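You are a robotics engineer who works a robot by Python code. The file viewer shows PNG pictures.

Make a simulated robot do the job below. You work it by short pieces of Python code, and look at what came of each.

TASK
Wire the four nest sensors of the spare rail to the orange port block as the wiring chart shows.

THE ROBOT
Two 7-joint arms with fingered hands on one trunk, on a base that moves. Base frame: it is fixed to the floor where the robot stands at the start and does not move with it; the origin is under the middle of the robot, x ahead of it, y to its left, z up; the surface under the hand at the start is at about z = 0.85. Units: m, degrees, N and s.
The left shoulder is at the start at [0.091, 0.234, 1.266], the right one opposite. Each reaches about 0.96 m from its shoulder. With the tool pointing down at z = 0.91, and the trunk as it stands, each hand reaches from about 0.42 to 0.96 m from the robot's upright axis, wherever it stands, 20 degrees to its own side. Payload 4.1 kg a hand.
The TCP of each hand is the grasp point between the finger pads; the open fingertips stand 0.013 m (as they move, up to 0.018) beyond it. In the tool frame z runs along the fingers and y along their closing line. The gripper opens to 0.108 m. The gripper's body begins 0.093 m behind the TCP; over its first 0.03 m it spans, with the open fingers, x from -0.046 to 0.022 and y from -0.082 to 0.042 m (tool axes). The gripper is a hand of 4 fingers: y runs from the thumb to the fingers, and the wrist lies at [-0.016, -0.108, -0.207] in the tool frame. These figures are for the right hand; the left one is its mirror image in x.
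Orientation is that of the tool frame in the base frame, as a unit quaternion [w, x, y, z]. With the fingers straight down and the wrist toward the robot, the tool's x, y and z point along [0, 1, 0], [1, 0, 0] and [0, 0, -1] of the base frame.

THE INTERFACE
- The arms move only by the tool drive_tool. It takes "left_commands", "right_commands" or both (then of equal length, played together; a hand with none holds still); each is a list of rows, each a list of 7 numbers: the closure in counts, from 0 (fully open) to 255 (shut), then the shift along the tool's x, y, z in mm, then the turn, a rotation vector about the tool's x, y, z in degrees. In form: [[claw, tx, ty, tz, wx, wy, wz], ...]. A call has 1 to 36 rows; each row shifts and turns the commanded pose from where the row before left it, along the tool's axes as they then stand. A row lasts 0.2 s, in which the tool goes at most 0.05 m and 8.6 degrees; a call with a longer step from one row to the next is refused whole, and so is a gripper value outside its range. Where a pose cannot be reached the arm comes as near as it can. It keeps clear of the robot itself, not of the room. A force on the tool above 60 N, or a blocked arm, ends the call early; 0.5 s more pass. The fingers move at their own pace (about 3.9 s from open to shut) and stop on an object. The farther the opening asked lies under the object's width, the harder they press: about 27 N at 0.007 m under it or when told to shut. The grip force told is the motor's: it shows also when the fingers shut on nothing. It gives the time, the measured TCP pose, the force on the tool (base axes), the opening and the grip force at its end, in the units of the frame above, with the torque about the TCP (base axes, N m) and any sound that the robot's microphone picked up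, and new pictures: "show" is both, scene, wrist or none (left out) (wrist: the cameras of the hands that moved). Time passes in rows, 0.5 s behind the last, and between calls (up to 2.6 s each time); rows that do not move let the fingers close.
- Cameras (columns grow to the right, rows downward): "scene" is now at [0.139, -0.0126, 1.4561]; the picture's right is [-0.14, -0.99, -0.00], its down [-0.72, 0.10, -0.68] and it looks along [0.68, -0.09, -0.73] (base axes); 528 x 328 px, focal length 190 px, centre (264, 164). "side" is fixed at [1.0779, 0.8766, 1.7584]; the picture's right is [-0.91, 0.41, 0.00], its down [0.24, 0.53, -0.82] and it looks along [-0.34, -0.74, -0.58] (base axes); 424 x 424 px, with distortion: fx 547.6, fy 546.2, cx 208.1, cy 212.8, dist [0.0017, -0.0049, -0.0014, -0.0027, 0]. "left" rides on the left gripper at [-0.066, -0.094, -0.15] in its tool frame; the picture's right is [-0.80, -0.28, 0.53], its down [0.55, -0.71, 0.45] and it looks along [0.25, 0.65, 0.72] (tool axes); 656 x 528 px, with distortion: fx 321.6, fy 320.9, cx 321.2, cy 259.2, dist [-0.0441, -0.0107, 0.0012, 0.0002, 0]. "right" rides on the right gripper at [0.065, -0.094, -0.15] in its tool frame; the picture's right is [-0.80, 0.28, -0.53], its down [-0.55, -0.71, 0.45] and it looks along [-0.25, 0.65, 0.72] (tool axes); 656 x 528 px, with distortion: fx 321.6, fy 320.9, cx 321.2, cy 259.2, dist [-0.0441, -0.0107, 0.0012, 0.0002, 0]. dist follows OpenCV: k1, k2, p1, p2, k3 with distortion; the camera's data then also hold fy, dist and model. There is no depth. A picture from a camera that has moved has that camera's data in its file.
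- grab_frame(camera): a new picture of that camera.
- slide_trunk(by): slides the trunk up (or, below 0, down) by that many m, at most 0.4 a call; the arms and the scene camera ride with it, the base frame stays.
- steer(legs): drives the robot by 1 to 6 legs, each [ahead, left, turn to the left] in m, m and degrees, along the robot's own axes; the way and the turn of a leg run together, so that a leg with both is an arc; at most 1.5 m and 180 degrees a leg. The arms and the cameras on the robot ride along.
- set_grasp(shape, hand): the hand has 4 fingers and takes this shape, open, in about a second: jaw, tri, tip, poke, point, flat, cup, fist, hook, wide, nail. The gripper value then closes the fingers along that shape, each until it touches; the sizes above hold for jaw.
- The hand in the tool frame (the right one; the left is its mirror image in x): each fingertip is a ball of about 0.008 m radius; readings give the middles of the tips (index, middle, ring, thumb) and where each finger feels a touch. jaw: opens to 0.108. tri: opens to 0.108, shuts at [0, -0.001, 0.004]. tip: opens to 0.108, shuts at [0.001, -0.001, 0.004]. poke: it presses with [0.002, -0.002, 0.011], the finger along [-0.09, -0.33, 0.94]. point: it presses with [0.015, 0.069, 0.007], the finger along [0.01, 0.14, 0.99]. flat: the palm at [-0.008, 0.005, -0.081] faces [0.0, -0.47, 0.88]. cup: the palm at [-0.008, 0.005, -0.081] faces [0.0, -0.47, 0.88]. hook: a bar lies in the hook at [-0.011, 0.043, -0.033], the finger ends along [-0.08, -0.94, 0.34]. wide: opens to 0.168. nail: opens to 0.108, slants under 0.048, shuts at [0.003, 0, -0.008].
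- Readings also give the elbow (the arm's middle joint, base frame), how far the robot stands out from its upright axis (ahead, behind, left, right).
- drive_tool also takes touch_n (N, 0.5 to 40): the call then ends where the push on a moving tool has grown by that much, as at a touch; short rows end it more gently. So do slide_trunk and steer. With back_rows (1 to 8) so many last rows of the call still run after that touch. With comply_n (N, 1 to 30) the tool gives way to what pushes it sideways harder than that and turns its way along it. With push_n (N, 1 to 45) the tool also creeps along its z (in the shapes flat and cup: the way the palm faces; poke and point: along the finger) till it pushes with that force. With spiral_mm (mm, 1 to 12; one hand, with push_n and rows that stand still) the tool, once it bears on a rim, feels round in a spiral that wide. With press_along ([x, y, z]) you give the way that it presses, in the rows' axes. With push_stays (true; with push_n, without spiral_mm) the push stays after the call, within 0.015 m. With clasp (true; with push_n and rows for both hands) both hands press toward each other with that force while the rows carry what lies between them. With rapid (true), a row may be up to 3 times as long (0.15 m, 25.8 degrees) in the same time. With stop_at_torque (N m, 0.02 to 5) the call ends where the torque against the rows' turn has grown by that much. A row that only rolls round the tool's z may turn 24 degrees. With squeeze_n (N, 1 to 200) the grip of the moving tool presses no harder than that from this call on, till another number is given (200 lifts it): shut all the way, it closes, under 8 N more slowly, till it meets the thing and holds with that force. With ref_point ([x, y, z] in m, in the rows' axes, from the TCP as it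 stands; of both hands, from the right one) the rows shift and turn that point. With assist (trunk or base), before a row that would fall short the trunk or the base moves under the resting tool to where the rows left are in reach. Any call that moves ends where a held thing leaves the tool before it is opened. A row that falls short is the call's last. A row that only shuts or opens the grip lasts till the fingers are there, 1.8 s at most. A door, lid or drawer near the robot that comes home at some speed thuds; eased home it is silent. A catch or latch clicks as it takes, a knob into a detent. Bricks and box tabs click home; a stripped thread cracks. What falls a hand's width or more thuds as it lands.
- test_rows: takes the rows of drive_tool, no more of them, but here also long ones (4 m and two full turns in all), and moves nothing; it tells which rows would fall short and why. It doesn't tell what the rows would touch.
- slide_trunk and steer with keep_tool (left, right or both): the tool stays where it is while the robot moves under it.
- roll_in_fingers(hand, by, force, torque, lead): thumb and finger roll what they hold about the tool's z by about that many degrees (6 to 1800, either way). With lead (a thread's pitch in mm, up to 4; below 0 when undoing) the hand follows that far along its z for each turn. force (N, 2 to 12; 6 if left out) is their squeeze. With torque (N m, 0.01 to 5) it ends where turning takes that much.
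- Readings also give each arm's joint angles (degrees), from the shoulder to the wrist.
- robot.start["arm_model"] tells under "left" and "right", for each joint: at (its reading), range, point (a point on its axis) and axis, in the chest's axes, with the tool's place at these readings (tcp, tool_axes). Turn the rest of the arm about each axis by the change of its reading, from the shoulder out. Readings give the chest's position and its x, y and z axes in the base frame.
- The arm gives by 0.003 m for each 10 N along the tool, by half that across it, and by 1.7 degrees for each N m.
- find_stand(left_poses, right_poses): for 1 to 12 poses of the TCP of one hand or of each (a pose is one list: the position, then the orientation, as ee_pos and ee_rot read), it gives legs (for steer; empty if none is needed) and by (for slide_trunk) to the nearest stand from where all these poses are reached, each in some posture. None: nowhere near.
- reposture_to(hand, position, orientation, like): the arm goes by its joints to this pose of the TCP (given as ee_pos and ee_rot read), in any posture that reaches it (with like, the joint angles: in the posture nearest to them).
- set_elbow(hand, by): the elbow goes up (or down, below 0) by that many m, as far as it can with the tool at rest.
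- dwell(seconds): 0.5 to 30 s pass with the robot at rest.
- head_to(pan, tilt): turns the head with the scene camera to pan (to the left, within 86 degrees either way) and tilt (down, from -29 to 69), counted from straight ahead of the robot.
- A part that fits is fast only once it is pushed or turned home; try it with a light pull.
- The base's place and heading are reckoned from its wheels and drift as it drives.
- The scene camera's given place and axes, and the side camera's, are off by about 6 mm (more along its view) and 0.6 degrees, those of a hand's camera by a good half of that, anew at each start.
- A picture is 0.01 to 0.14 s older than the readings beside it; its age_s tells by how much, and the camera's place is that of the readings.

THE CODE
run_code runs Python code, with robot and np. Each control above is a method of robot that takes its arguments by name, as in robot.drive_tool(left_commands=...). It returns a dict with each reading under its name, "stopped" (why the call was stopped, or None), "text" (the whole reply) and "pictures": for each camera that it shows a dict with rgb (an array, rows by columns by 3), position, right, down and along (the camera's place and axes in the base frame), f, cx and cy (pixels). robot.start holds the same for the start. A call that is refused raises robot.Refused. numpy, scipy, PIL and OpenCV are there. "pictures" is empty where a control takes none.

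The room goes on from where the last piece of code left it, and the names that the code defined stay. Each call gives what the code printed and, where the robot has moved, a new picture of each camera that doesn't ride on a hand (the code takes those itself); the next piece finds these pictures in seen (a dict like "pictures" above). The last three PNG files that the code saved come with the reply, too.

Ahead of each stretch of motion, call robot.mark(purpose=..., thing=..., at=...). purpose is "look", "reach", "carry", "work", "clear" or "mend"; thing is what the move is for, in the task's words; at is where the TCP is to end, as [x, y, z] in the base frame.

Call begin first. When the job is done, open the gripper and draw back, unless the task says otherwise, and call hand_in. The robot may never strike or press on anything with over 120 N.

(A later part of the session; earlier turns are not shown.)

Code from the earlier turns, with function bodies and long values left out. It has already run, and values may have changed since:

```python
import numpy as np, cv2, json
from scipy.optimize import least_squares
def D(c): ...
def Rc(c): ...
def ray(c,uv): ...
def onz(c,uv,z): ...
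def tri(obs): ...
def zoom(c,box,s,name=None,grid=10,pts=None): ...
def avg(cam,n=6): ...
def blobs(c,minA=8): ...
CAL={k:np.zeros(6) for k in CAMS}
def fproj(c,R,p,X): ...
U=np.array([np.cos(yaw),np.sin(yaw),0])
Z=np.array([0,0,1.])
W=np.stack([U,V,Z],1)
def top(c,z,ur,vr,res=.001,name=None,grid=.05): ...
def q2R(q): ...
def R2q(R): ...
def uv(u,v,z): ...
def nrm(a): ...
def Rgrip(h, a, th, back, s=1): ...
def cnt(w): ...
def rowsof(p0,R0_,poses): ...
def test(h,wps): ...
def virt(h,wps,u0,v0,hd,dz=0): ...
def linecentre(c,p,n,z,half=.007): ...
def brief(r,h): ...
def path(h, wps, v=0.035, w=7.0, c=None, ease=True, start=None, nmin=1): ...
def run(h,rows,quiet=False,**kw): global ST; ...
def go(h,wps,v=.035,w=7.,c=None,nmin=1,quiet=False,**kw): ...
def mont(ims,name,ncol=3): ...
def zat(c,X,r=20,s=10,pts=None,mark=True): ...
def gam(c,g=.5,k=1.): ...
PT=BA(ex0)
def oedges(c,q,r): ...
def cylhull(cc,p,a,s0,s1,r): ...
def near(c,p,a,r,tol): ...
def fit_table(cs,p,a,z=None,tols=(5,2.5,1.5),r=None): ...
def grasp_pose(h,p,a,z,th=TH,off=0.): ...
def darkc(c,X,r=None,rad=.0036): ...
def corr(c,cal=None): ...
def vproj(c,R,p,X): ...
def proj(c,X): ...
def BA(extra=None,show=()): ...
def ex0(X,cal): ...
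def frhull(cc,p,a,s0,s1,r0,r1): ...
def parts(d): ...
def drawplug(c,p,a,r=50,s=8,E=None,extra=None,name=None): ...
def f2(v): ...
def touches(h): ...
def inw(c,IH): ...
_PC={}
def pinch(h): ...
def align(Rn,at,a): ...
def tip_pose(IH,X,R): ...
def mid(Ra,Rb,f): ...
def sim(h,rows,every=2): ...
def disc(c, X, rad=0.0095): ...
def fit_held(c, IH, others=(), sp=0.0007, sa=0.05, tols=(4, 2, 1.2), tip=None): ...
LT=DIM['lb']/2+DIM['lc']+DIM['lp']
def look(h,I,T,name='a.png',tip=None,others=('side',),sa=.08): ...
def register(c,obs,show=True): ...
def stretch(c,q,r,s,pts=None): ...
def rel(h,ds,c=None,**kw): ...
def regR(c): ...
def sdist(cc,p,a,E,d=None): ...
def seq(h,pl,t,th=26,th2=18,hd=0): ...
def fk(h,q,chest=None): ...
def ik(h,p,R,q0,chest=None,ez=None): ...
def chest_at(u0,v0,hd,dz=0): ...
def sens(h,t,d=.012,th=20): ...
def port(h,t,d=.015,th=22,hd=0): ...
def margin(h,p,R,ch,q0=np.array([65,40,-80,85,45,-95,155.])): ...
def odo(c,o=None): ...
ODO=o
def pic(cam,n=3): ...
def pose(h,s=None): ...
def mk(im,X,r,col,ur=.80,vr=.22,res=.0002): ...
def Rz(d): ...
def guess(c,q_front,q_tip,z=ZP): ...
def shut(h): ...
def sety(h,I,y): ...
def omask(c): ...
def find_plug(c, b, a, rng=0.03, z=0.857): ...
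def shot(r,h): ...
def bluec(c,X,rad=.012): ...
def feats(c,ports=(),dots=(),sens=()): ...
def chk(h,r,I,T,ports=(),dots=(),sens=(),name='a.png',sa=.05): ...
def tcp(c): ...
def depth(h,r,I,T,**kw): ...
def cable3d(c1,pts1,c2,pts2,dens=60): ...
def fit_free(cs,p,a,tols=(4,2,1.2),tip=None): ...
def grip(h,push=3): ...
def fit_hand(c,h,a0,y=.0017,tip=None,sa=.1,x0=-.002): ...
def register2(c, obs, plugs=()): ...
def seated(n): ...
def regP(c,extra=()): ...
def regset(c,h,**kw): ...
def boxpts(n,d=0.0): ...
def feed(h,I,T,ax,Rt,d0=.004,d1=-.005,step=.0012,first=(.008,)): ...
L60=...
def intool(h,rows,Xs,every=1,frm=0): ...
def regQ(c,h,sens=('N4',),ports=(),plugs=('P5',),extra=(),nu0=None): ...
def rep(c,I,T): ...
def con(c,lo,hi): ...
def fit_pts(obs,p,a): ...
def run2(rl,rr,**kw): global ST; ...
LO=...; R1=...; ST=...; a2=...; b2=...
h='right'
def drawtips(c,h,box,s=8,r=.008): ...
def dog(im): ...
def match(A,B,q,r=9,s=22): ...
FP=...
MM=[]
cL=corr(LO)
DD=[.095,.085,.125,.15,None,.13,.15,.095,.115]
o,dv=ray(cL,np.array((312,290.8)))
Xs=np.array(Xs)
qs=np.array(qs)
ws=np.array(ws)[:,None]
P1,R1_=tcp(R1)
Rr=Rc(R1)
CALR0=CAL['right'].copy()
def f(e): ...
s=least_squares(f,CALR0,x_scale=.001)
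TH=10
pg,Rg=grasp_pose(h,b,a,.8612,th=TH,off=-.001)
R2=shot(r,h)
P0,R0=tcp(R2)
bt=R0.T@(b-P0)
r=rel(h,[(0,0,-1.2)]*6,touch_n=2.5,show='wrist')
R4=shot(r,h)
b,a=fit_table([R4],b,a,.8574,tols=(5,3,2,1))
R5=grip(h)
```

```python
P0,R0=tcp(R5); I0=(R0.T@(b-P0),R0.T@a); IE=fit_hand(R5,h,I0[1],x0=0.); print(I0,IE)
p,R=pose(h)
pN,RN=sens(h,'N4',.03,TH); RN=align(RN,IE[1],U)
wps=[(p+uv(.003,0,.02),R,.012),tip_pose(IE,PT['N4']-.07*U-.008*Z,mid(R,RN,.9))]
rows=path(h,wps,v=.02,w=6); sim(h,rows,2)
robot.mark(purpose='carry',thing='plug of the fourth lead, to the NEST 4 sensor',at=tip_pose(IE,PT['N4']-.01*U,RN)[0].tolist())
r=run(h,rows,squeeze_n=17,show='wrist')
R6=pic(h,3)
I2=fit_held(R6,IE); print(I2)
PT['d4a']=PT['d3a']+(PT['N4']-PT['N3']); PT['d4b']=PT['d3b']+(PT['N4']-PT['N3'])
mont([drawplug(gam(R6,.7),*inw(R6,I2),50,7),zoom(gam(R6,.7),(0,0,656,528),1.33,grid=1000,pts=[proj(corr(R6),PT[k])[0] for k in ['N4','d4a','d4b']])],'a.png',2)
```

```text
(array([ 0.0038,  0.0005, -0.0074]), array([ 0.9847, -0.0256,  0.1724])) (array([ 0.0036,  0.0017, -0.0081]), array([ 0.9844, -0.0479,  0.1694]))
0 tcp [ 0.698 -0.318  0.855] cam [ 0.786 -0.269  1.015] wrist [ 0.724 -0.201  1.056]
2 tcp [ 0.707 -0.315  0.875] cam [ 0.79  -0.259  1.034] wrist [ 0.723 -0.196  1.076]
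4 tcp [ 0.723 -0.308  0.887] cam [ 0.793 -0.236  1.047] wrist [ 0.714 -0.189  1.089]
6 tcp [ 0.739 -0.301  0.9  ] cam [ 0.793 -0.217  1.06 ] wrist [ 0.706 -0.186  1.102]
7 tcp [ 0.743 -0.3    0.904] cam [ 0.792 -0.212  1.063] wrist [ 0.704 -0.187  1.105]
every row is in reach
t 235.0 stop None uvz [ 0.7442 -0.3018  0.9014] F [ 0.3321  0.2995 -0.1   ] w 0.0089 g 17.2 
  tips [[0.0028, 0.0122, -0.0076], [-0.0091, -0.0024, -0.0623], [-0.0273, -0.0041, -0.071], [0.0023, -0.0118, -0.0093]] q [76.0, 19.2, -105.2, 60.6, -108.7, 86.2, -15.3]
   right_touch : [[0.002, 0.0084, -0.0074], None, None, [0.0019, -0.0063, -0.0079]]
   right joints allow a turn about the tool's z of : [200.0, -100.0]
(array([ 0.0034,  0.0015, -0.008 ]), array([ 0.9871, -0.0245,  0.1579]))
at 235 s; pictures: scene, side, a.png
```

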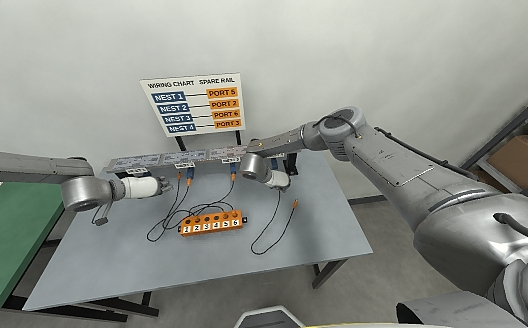

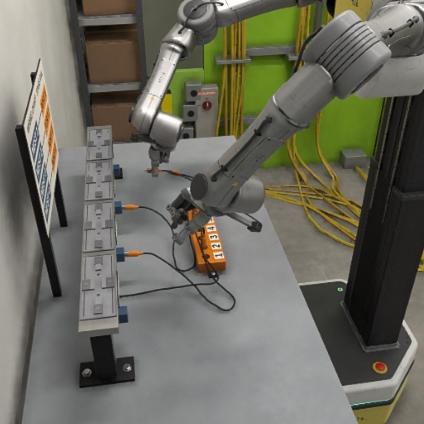

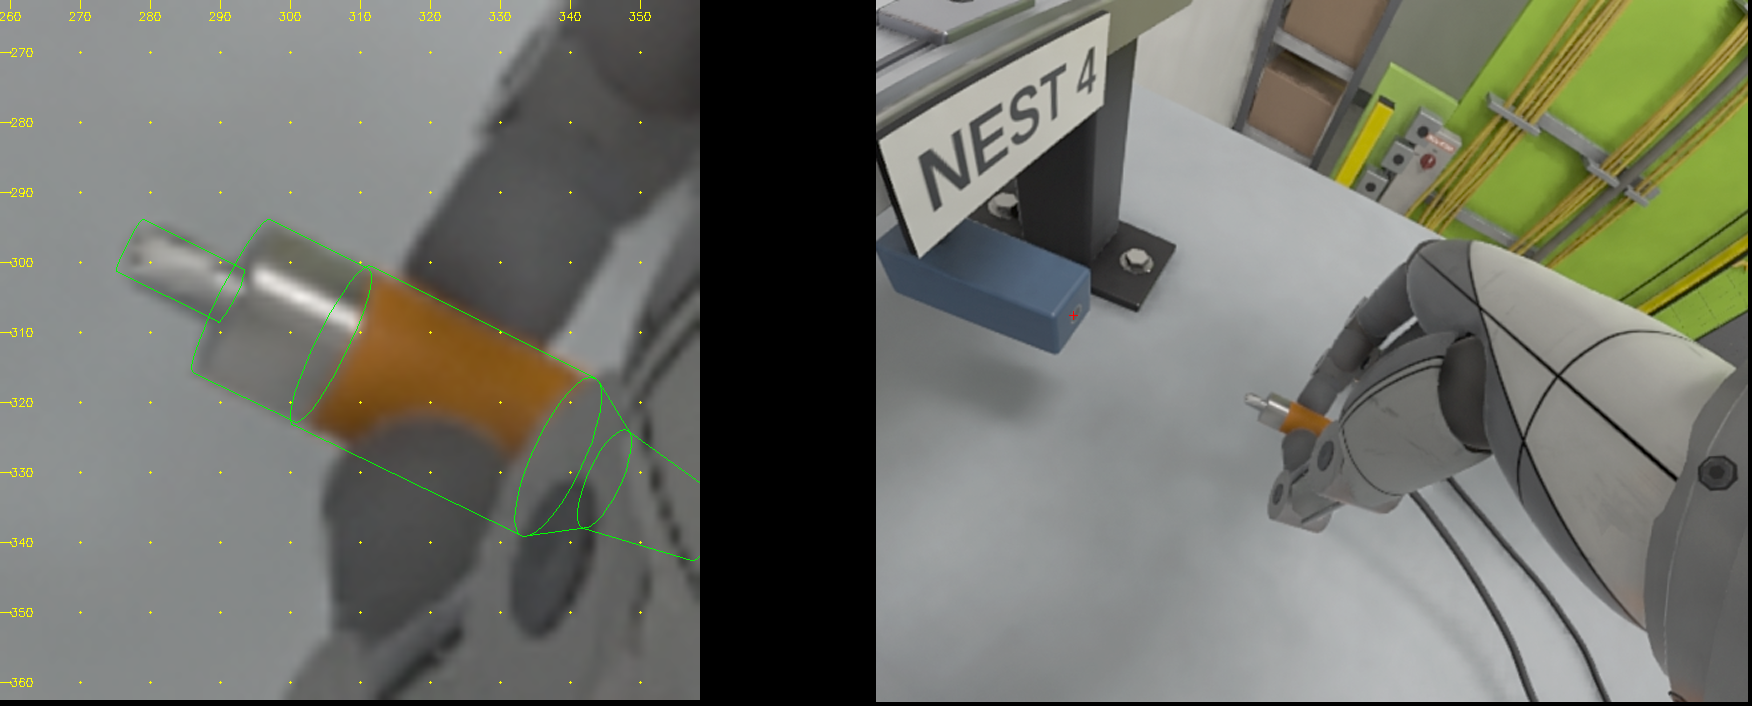

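```python
regset(R6,h,sens=('N4',))
IE=sety(h,I2,.0017); RN=align(RN,IE[1],U)
r=go(h,[tip_pose(IE,PT['N4']-.03*U,RN),tip_pose(IE,PT['N4']-.011*U,RN)+(.012,)],v=.022,show='wrist')
R7=pic(h,3); R7['nu']=R6['nu'].copy()
I3=fit_held(R7,IE); pp=inw(R7,I3); print(I3,(pp[0]+LT*pp[1]-PT['N4'])@W*1e3)
Xb,e=tri([(corr(L60),np.array([(1686-876)/1.33,213/1.33])),(corr(R6),np.array([(1137-876)/1.33,260/1.33])),(corr(R1),np.array([(896-876)/1.33,347/1.33]))]); print(Xb@W,e)
zoom(gam(R7,.7),(0,0,656,528),2,name='b.png',grid=1000,pts=[proj(corr(R7),X)[0] for X in [PT['N4'],PT['d4a'],PT['d4b'],Xb]+boxpts('N4',.002)])
mont([drawplug(gam(R7,.7),*pp,50,7),zoom(gam(R7,.6),(215,245,295,325),8.7,grid=10,pts=[proj(corr(R7),x)[0] for x in boxpts('N4',.002)]),zoom(gam(R6,.6),(105,195,185,275),8.7,grid=10,pts=[proj(corr(R6),x)[0] for x in boxpts('N4',.002)])],'a.png',3)
```

```text
reg right [-10.4  -4.2   3.6] [0.04 0.18 0.04] [[0.1, -0.0]]
t 236.7 stop None uvz [ 0.8149 -0.2995  0.9092] F [ 0.8615 -0.4877 -0.1   ] w 0.0089 g 17.3 
  tips [[0.0028, 0.0122, -0.0076], [-0.0091, -0.0024, -0.0623], [-0.0273, -0.0041, -0.071], [0.0023, -0.0118, -0.0093]] q [76.3, 14.9, -103.8, 43.7, -108.7, 81.9, -32.6]
   right_touch : [[0.0024, 0.0088, -0.0085], None, None, [0.0024, -0.0057, -0.0078]]
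   right joints allow a turn about the tool's z of : [30.0, -210.0]
(array([ 0.0032,  0.0016, -0.0077]), array([ 0.9861, -0.0318,  0.1633])) [-10.5911  -0.4642   1.1822]
[ 0.8423 -0.3837  0.876 ] [array([ 6.2, -4.8]), array([-7.5,  1.4]), array([11.2,  1.2])]
at 237 s; pictures: scene, side, b.png
```

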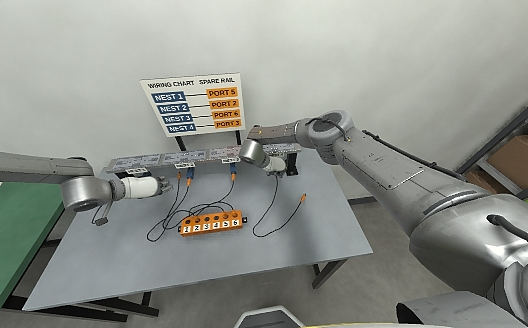

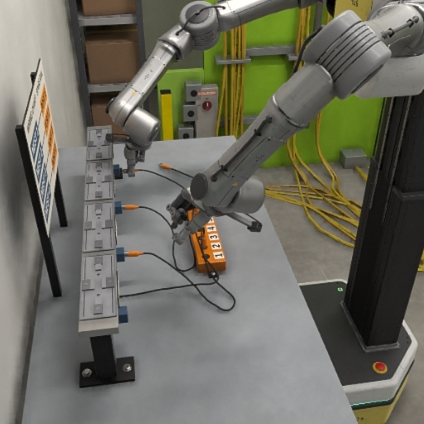

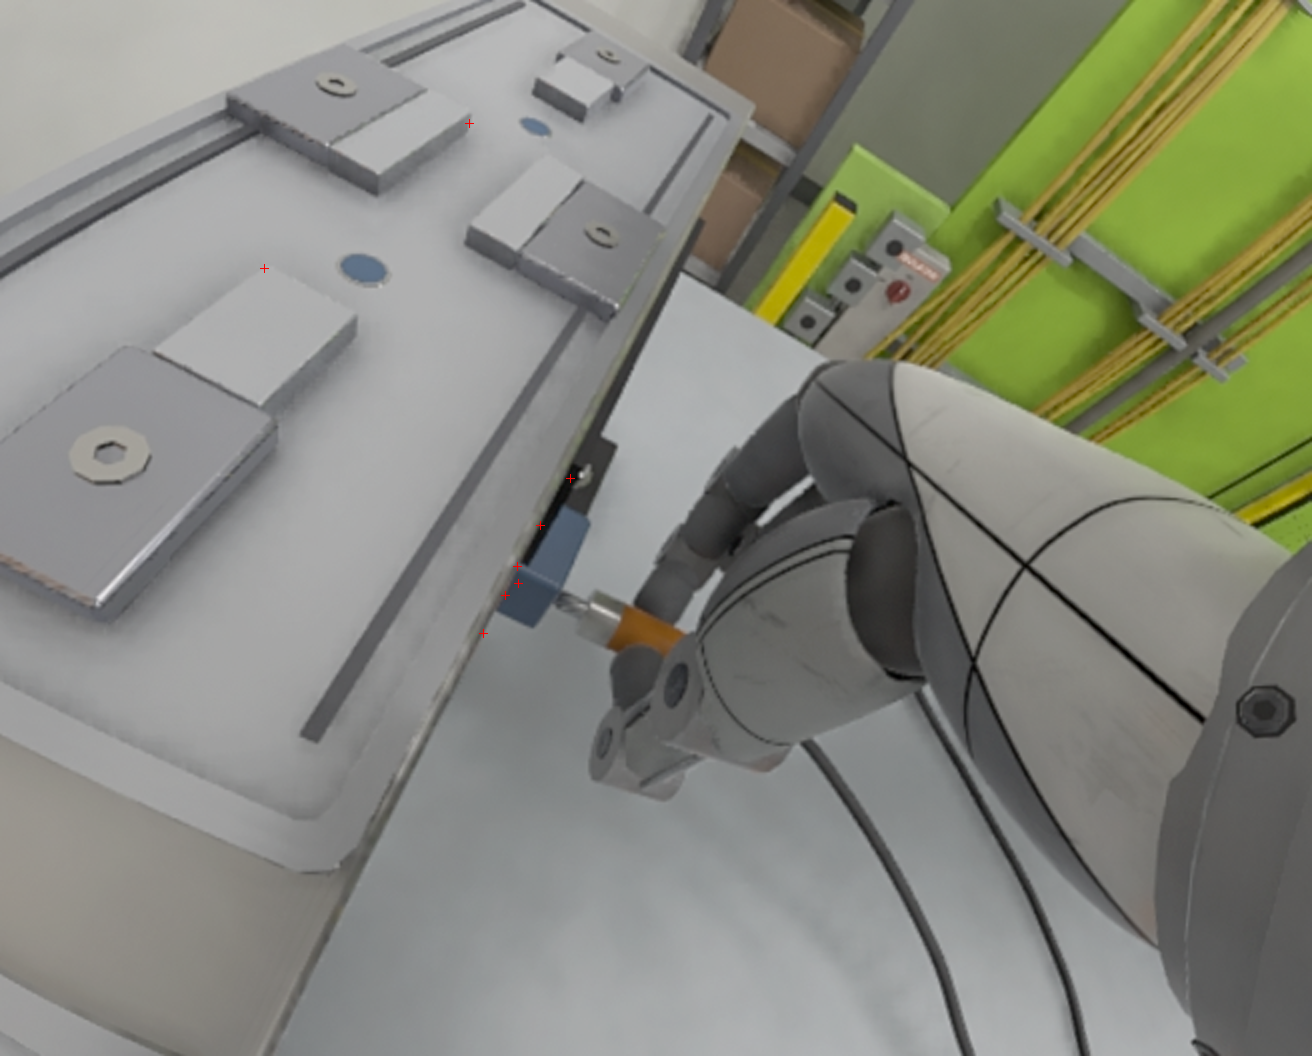

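```python
R6['nu']=np.zeros(6); R7['nu']=np.zeros(6)
mont([zoom(gam(R7,.6),(235,245,315,325),8.7,grid=10,pts=[proj(corr(R7),x)[0] for x in boxpts('N4',.002)]),zoom(gam(R6,.6),(105,195,185,275),8.7,grid=10,pts=[proj(corr(R6),x)[0] for x in boxpts('N4',.002)])],'a2.png',3)
print([proj(corr(R7),PT[k])[0] for k in ('d4a','d4b')])
R7['nus']=1.5; f7=feats(R7,dots=('d4a','d4b')); print(f7); register(R7,f7)
pp=inw(R7,I3); print((pp[0]+LT*pp[1]-PT['N4'])@W*1e3)
S=pic('side',12)
mont([zoom(gam(R7,.6),(235,245,315,325),8.7,grid=10,pts=[proj(corr(R7),x)[0] for x in boxpts('N4',.002)]),drawplug(con(S,0,170),*pp,16,21,extra=boxpts('N4',.002))],'a3.png',3)
```

```text
[array([179.9433, 131.3726]), array([266.5147,  60.8451])]
[(array([ 0.7889, -0.5028,  1.0114]), array([181.4307, 133.8853]), 0.5), (array([ 0.7731, -0.5606,  1.0114]), array([267.3649,  62.8315]), 0.5)]
reg right [ 0.5 -0.1  0.4] [ 0.03 -0.01 -0.  ] [[0.0, 0.0], [-0.0, -0.0]]
[ 0.2915  4.8618 -2.3636]
at 237 s; pictures: a2.png, a3.png
```

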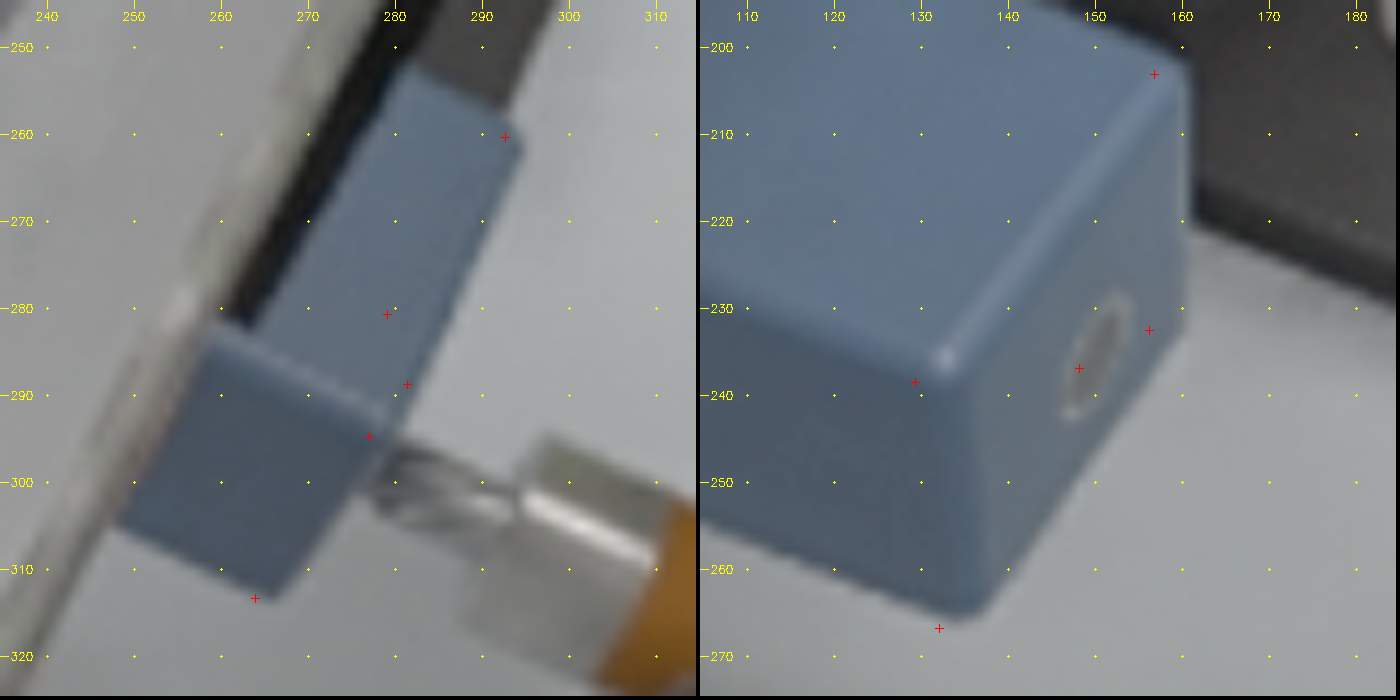

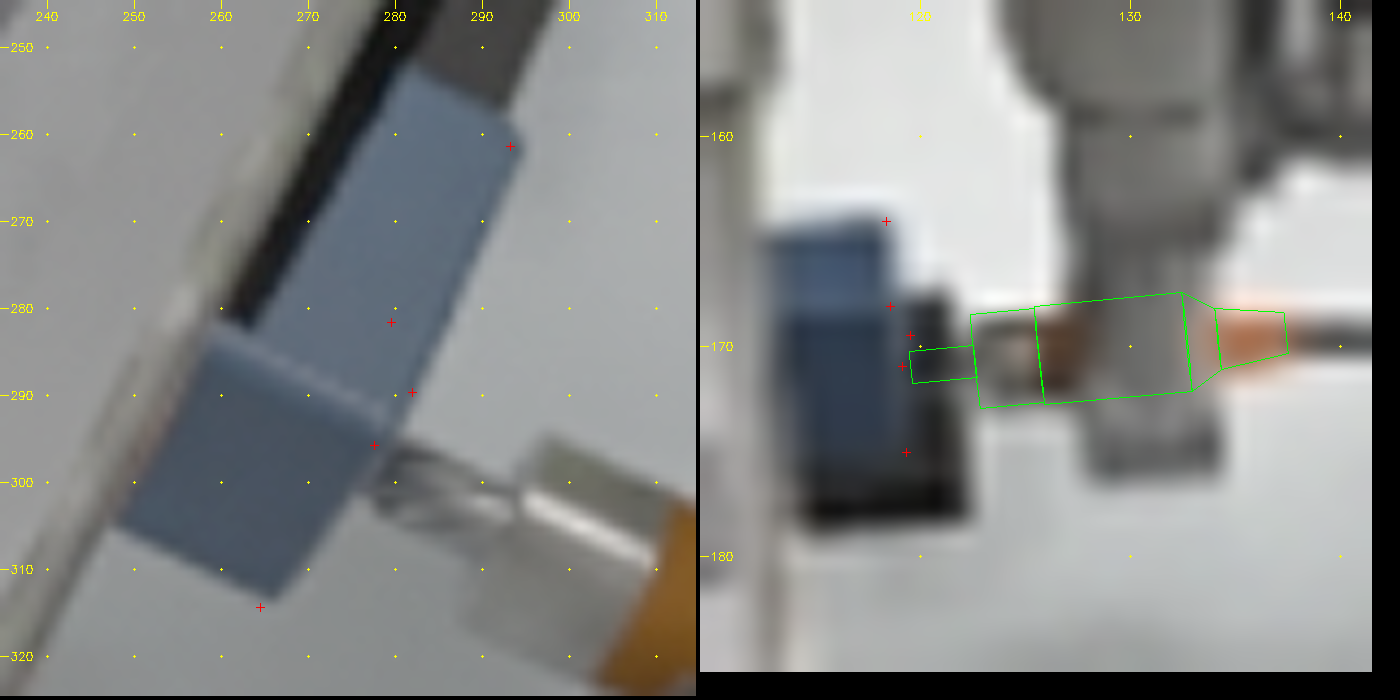

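View /workdir/runs/start0/a3.png

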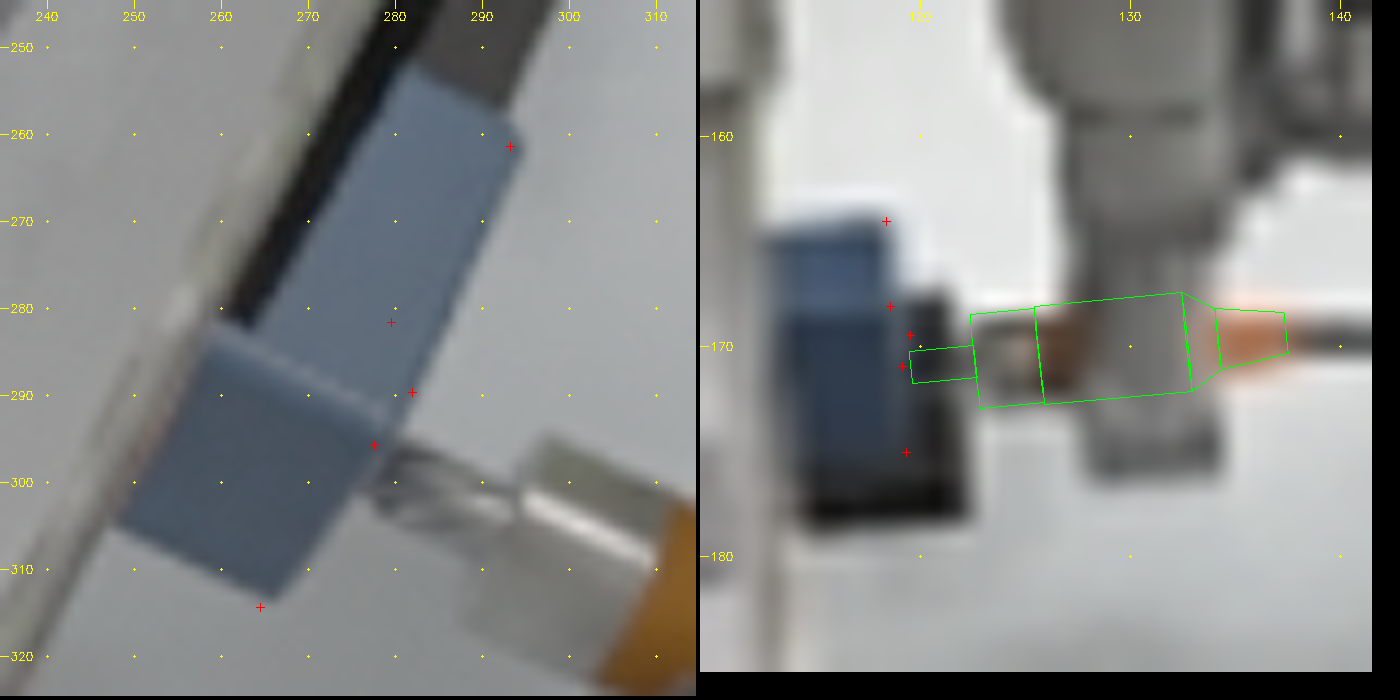

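```python
def regset(c,h,lim=.005,**kw):
    c['nus']=1.5; n0=c.get('nu',np.zeros(6)).copy(); f=feats(c,**kw)
    if f: register(c,f)
    if np.linalg.norm(c.get('nu',n0)[:3]-n0[:3])>lim: print('REGISTRATION REJECTED'); c['nu']=n0
    _PC[(h,ST['t'],tuple(ODO))]=tcp(c)
_PC[(h,ST['t'],tuple(ODO))]=tcp(R7)
PT['N4r']=PT['N4']+uv(-.0005,-.00097,.00064)
IE=sety(h,I3,.0017); p,R=pose(h); RN=align(R,IE[1],U)
rows=rowsof(p,R,[(p+uv(-.002,-.001,.0005),R,255),tip_pose(IE,PT['N4r']-.0025*U,RN)+(255,)])
r=run(h,rows)
R8=pic(h,3); R8['nu']=R7['nu'].copy(); regset(R8,h,dots=('d4a','d4b'))
I3=fit_held(R8,IE); pp=inw(R8,I3); print(I3,(pp[0]+LT*pp[1]-PT['N4r'])@W*1e3,pp[1]@W)
LO2=pic('left',8); LO2['nus']=1.5; register(LO2,feats(LO2,ports=('P1','P4')))
mont([drawplug(gam(R8,.6),*pp,55,6,extra=boxpts('N4r',.002)),drawplug(gam(LO2,.8),*pp,16,21,extra=boxpts('N4r',.002)),zat(gam(LO2,.8),pp[0]+.008*pp[1],16,21,mark=False)],'a.png',3)
```

```text
t 237.8 stop None uvz [ 0.8093 -0.3045  0.9121] F [-0.5248 -0.3529  0.    ] w 0.0089 g 17.0 
  tips [[0.0028, 0.0122, -0.0076], [-0.0091, -0.0024, -0.0623], [-0.0273, -0.0041, -0.071], [0.0023, -0.0118, -0.0093]] q [76.6, 16.1, -104.1, 46.3, -108.9, 82.2, -30.7]
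   right_touch : [[0.0019, 0.0084, -0.0073], None, None, [0.0015, -0.0061, -0.0085]]
   right joints allow a turn about the tool's z of : [40.0, -210.0]
reg right [-0.7 -0.3  0.9] [ 0.07  0.03 -0.  ] [[0.0, 0.1], [-0.0, -0.2]]
(array([ 0.0032,  0.0017, -0.0076]), array([ 0.9859, -0.0314,  0.1642])) [-2.6648  0.1102 -0.1248] [1.     0.0022 0.0009]
reg left [-1.4 -1.3  0.2] [ 0.08 -0.   -0.07] [[-0.0, -0.1], [0.0, 0.0]]
at 238 s; pictures: scene, side
```

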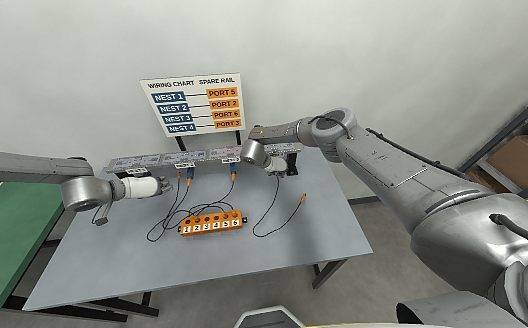

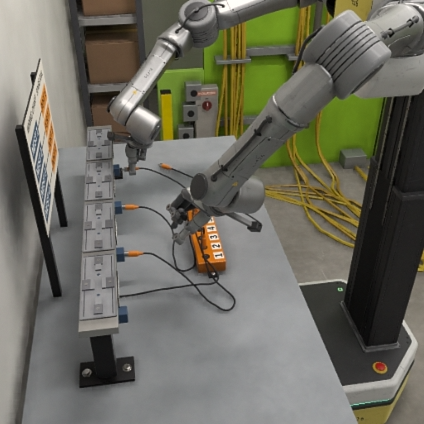

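View /workdir/runs/start0/a.png

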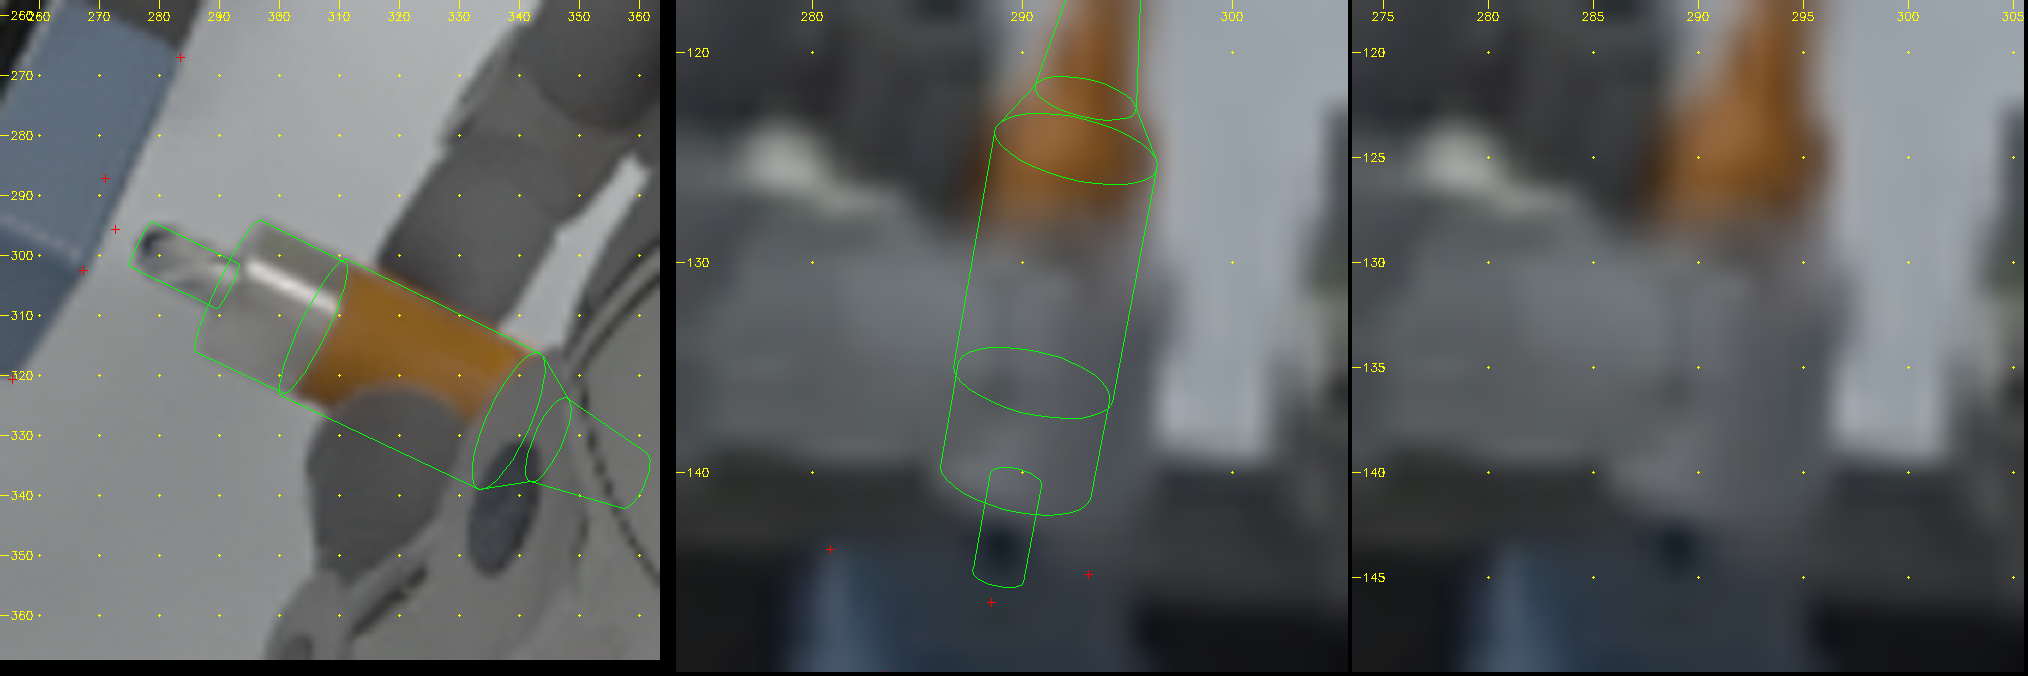

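```python
IE=I3
robot.mark(purpose='work',thing='plug into the NEST 4 sensor',at=tip_pose(IE,PT['N4']+.009*U,RN)[0].tolist())
r=rel(h,[(1.2,0,0)]*7,touch_n=4)
R9=pic(h,3); R9['nu']=R8['nu'].copy(); regset(R9,h,dots=('d4a','d4b'))
pp=inw(R9,IE); print((pp[0]+LT*pp[1]-PT['N4r'])@W*1e3)
mont([drawplug(gam(R9,.6),*pp,50,7,extra=[PT['N4r']]),zat(gam(R9,.6),pp[0]+.008*pp[1],50,7,mark=False)],'a.png',3)
import time; time.sleep(1.1)
```

```text
t 239.9 stop stopped in row 7 (right hand): the force on the tool changed by as much as was asked; the commanded pose now lies on the row's line, as far along as the tool got uvz [ 0.8166 -0.3038  0.9113] F [-1.6175 -1.2782  0.2   ] w 0.009 g 16.9 
  tips [[0.0028, 0.0122, -0.0076], [-0.0091, -0.0024, -0.0623], [-0.0273, -0.0041, -0.071], [0.0016, -0.0111, -0.0085]] q [76.4, 15.2, -103.9, 43.7, -108.8, 81.8, -32.3]
   right_touch : [[0.0022, 0.0075, -0.0081], None, None, [0.0021, -0.0062, -0.0085]]
   right joints allow a turn about the tool's z of : [30.0, -210.0]
   stopped in row 7 (right hand) : the force on the tool changed by as much as was asked; the commanded pose now lies on the row's line, as far along as the tool got
reg right [-0.2  0.6  1.4] [0.03 0.04 0.05] [[-0.1, 0.0], [0.2, -0.1]]
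[ 3.9188  0.4378 -1.1878]
at 240 s; pictures: scene, side, a.png
```

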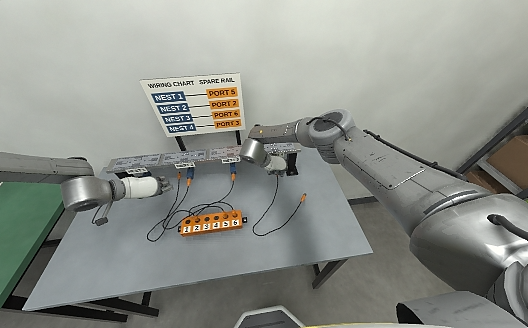

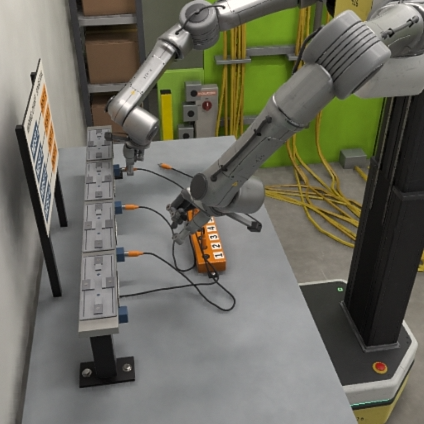

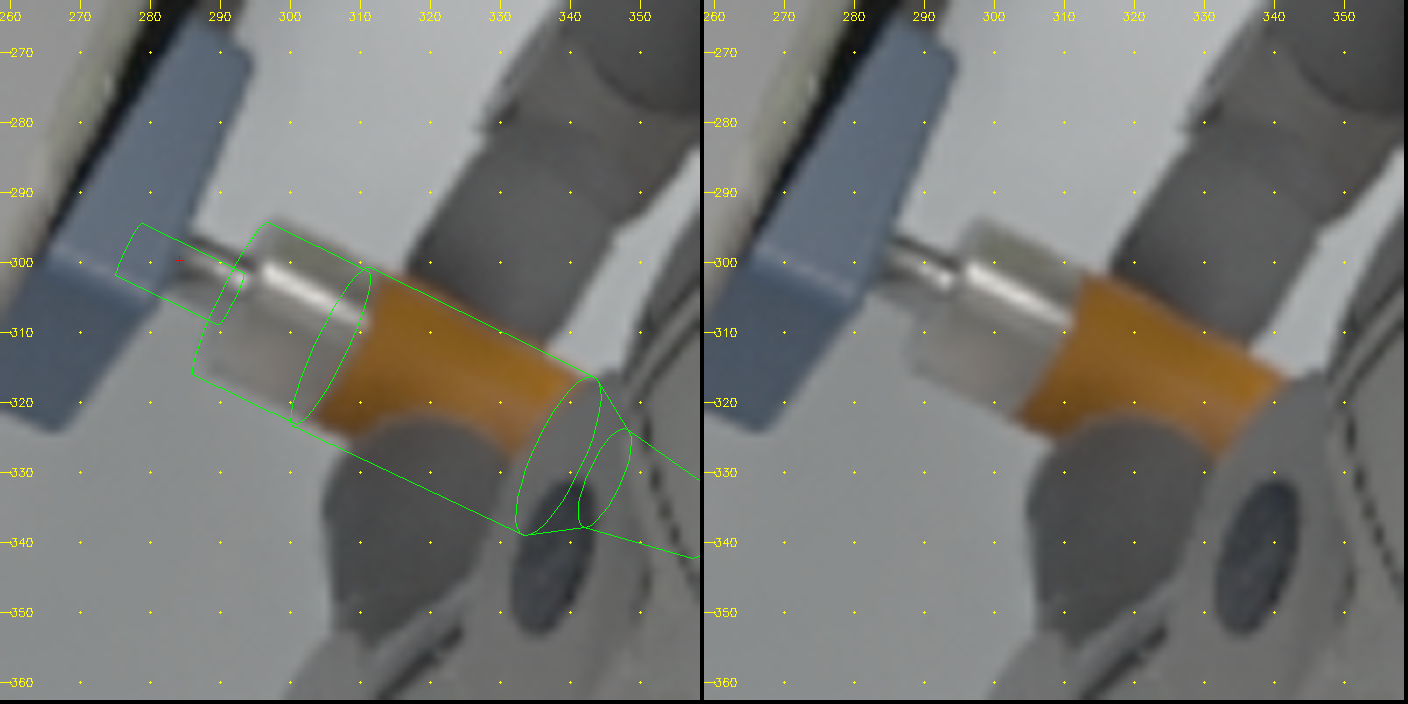

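```python
r=rel(h,[(1.2,-.3,.4),(1.2,-.3,.4)]+[(1.2,0,0)]*8,touch_n=18,squeeze_n=21)
R10=pic(h,3); R10['nu']=R9['nu'].copy(); regset(R10,h,dots=('d4a','d4b'))
pp=inw(R10,IE); print((pp[0]+LT*pp[1]-PT['N4r'])@W*1e3)
mont([drawplug(gam(R10,.6),*pp,50,7,extra=[PT['N4r']]),zoom(gam(R10,.7),(0,0,656,528),1.33,grid=1000)],'a.png',3)
if 'snap' in r['text']:
    F=abs(np.array(r['right_force'])@U); d=(F+4.5)/2.5/3
    robot.mark(purpose='work',thing='light pull on the plug in the NEST 4 sensor',at=(pose(h)[0]-.004*U).tolist())
    r=rel(h,[(-d,0,0)]*3+[(0,0,0)]*2); print(np.array(r['right_mean force'])@W)
    R11=pic(h,3); R11['nu']=R10['nu'].copy(); regset(R11,h,dots=('d4a','d4b'))
    S=pic('side',6); LO3=pic('left',4); LO3['nu']=LO2['nu']; SC=pic('scene',4)
    mont([drawplug(gam(R11,.6),*seated('N4'),50,7,extra=[PT['N4r']]),zoom(S,(100,140,220,260),5.8,grid=1000),zoom(gam(LO3,.7),(200,0,656,400),1.6,grid=1000)],'b.png',3)
time.sleep(1.1)
```

```text
t 242.4 stop None uvz [ 0.8264 -0.3049  0.9134] F [-9.624   0.6545  0.8   ] w 0.009 g 20.6 
  tips [[0.0029, 0.0102, -0.008], [-0.0091, -0.0024, -0.0623], [-0.0273, -0.0041, -0.071], [0.002, -0.0121, -0.0092]] q [76.2, 14.2, -103.5, 40.1, -108.6, 81.3, -35.0]
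   right_touch : [[0.0021, 0.0063, -0.0078], None, None, [0.0024, -0.0065, -0.0082]]
   right joints allow a turn about the tool's z of : [20.0, -210.0]
   heard : snap
reg right [0.1 0.3 0.9] [ 0.08 -0.   -0.02] [[0.0, 0.1], [-0.0, -0.2]]
[12.8406 -0.0188  0.6186]
t 243.9 stop None uvz [ 0.8252 -0.3039  0.9119] F [2.7472 1.6949 0.5   ] w 0.0089 g 21.3 
  tips [[0.0029, 0.0102, -0.008], [-0.0091, -0.0024, -0.0623], [-0.0273, -0.0041, -0.071], [0.002, -0.0121, -0.0092]] q [76.4, 14.7, -103.7, 41.6, -108.7, 81.5, -33.9]
   left_mean force : [-0.2, 0.36, -0.06]
   right_mean force : [2.48, 1.3, 0.73]
   right_touch : [[0.0031, 0.0075, -0.0078], None, None, [0.0018, -0.0071, -0.0084]]
   right joints allow a turn about the tool's z of : [30.0, -210.0]
[2.0429 1.9149 0.73  ]
reg right [-0.7  0.6  0.5] [ 0.06  0.02 -0.02] [[0.0, 0.2], [-0.0, -0.2]]
at 244 s; pictures: scene, side, a.png
```

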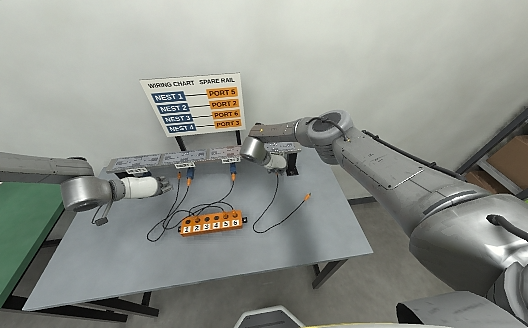

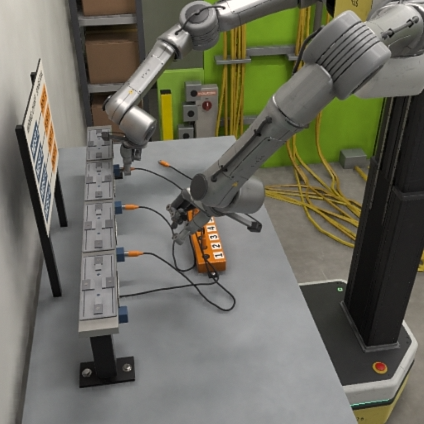

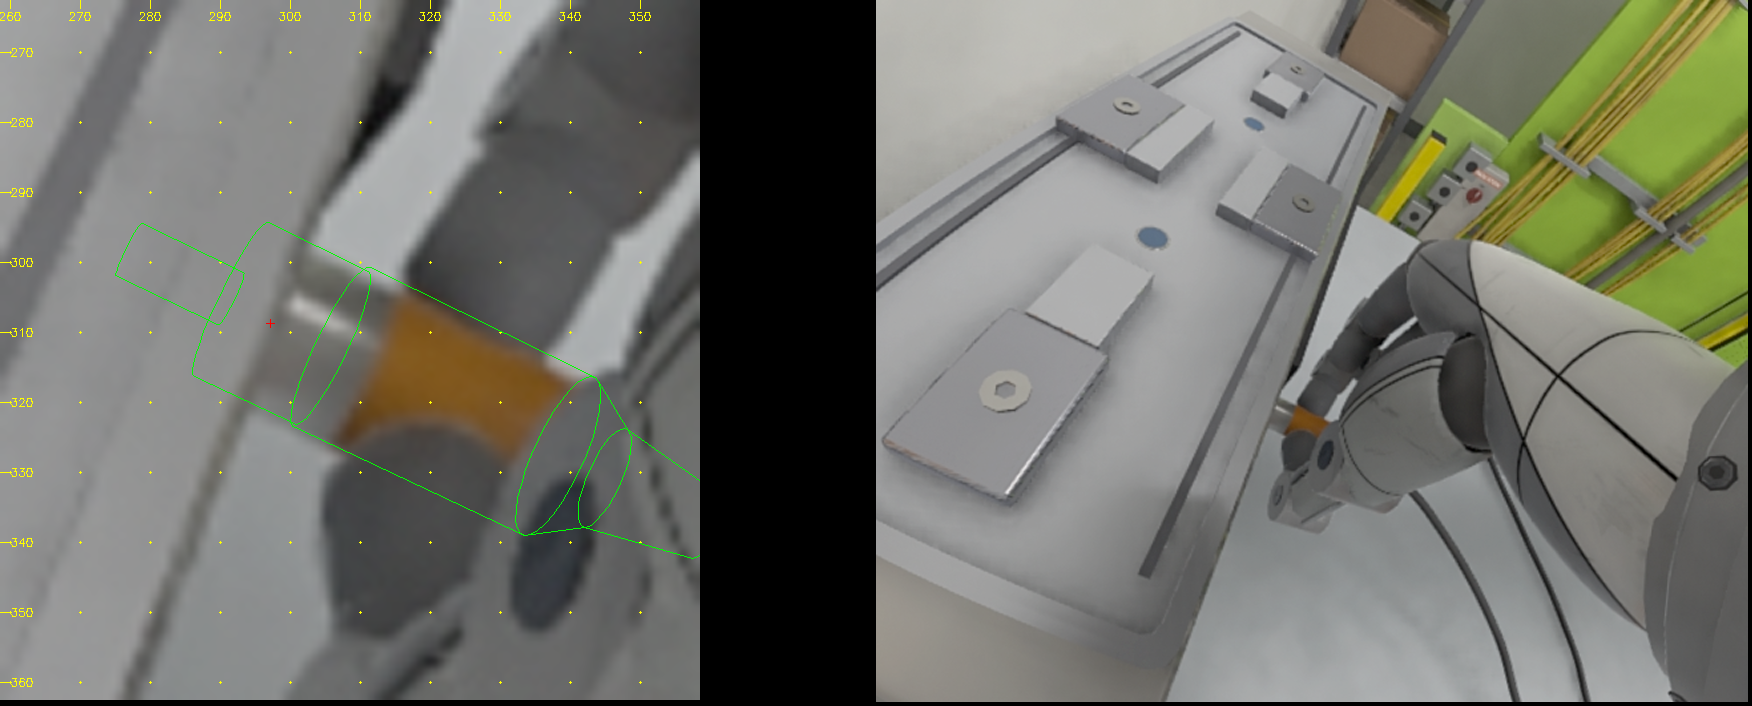

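View /workdir/runs/start0/b.png

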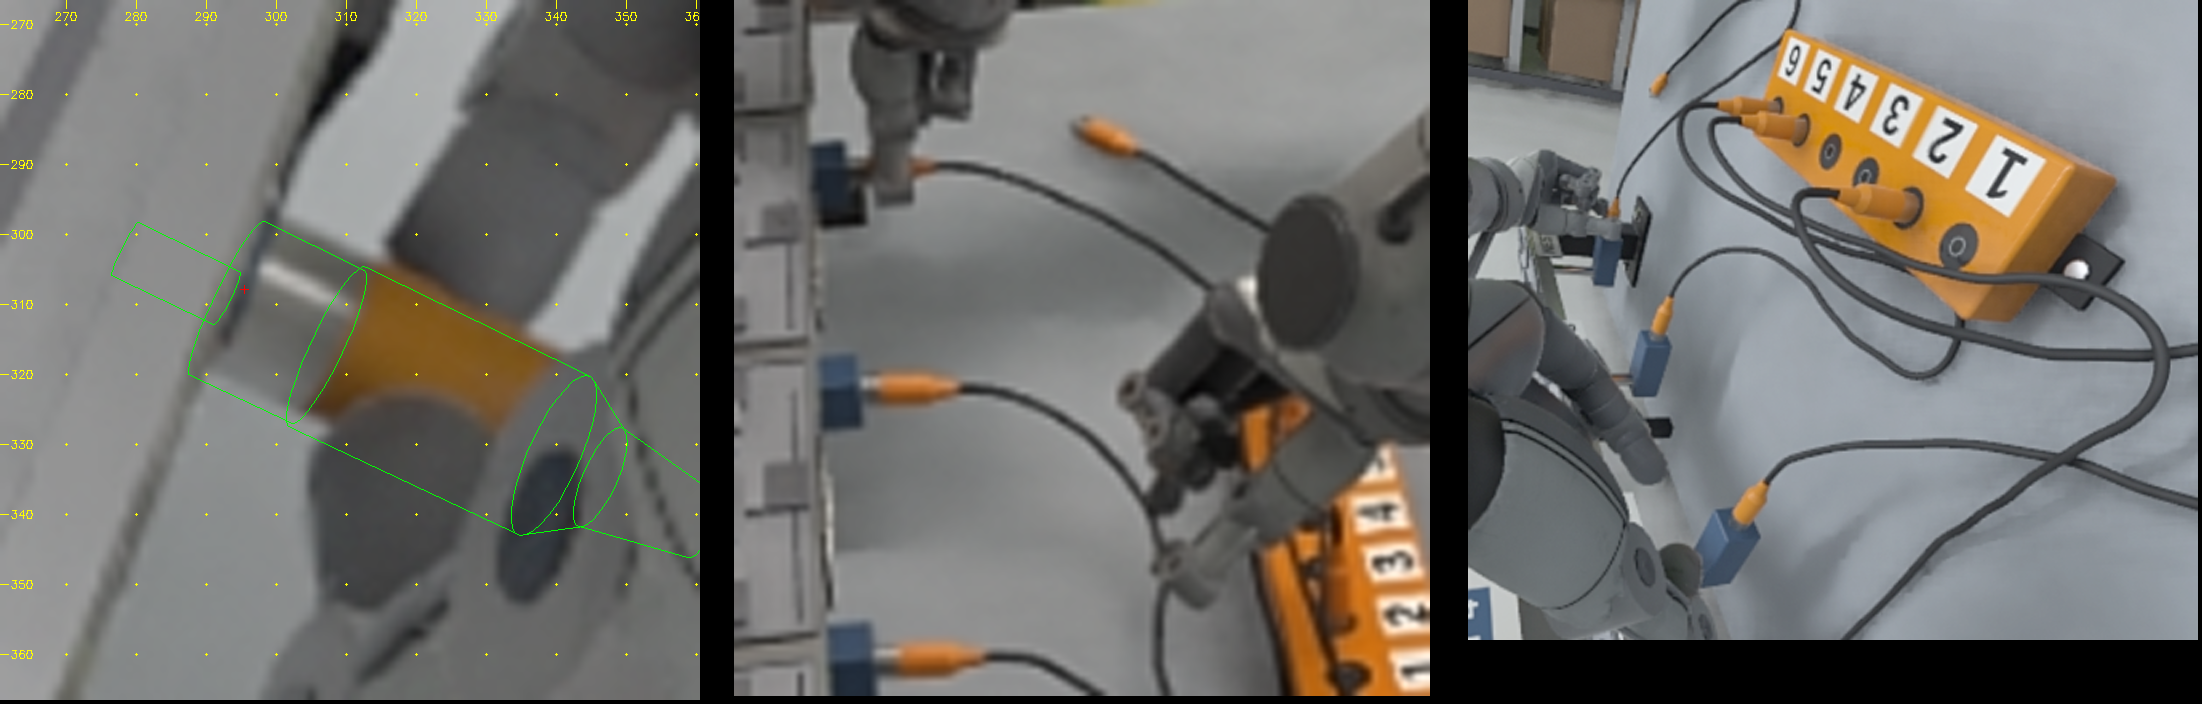

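```python
def ocent(c,q,r=10):
    m=omask(c).astype(float); x,y=int(q[0]),int(q[1]); w=m[max(y-r,0):y+r+1,x-r:x+r+1]; yy,xx=np.mgrid[max(y-r,0):y+r+1,x-r:x+r+1]; return np.array([(w*xx).sum(),(w*yy).sum()])/w.sum()
q=ocent(S,(163,163)); X=onz(corr(S),q,.8574); print(q,X@W)
q=ocent(SC,(306,198)); X2=onz(corr(SC),q,.8574); print(q,X2@W)
a=nrm(uv(.65,-.76,0)); b,a=fit_table([S,SC],X+.005*a,a,.8574,tols=(3,2,1)); print(b@W,a@W)
mont([drawplug(S,b,a,20,15),drawplug(SC,b,a,20,15),top(SC,.853,(.42,.92),(-.55,.15),.001)],'c.png',3)
```

```text
[164.1471 163.3235] [ 0.702  -0.4273  0.8574]
[306.5    196.5909] [ 0.7042 -0.4258  0.8574]
[ 0.7033 -0.428   0.8574] [ 0.6435 -0.7655  0.    ]
at 244 s; pictures: none, as the robot has not moved
```

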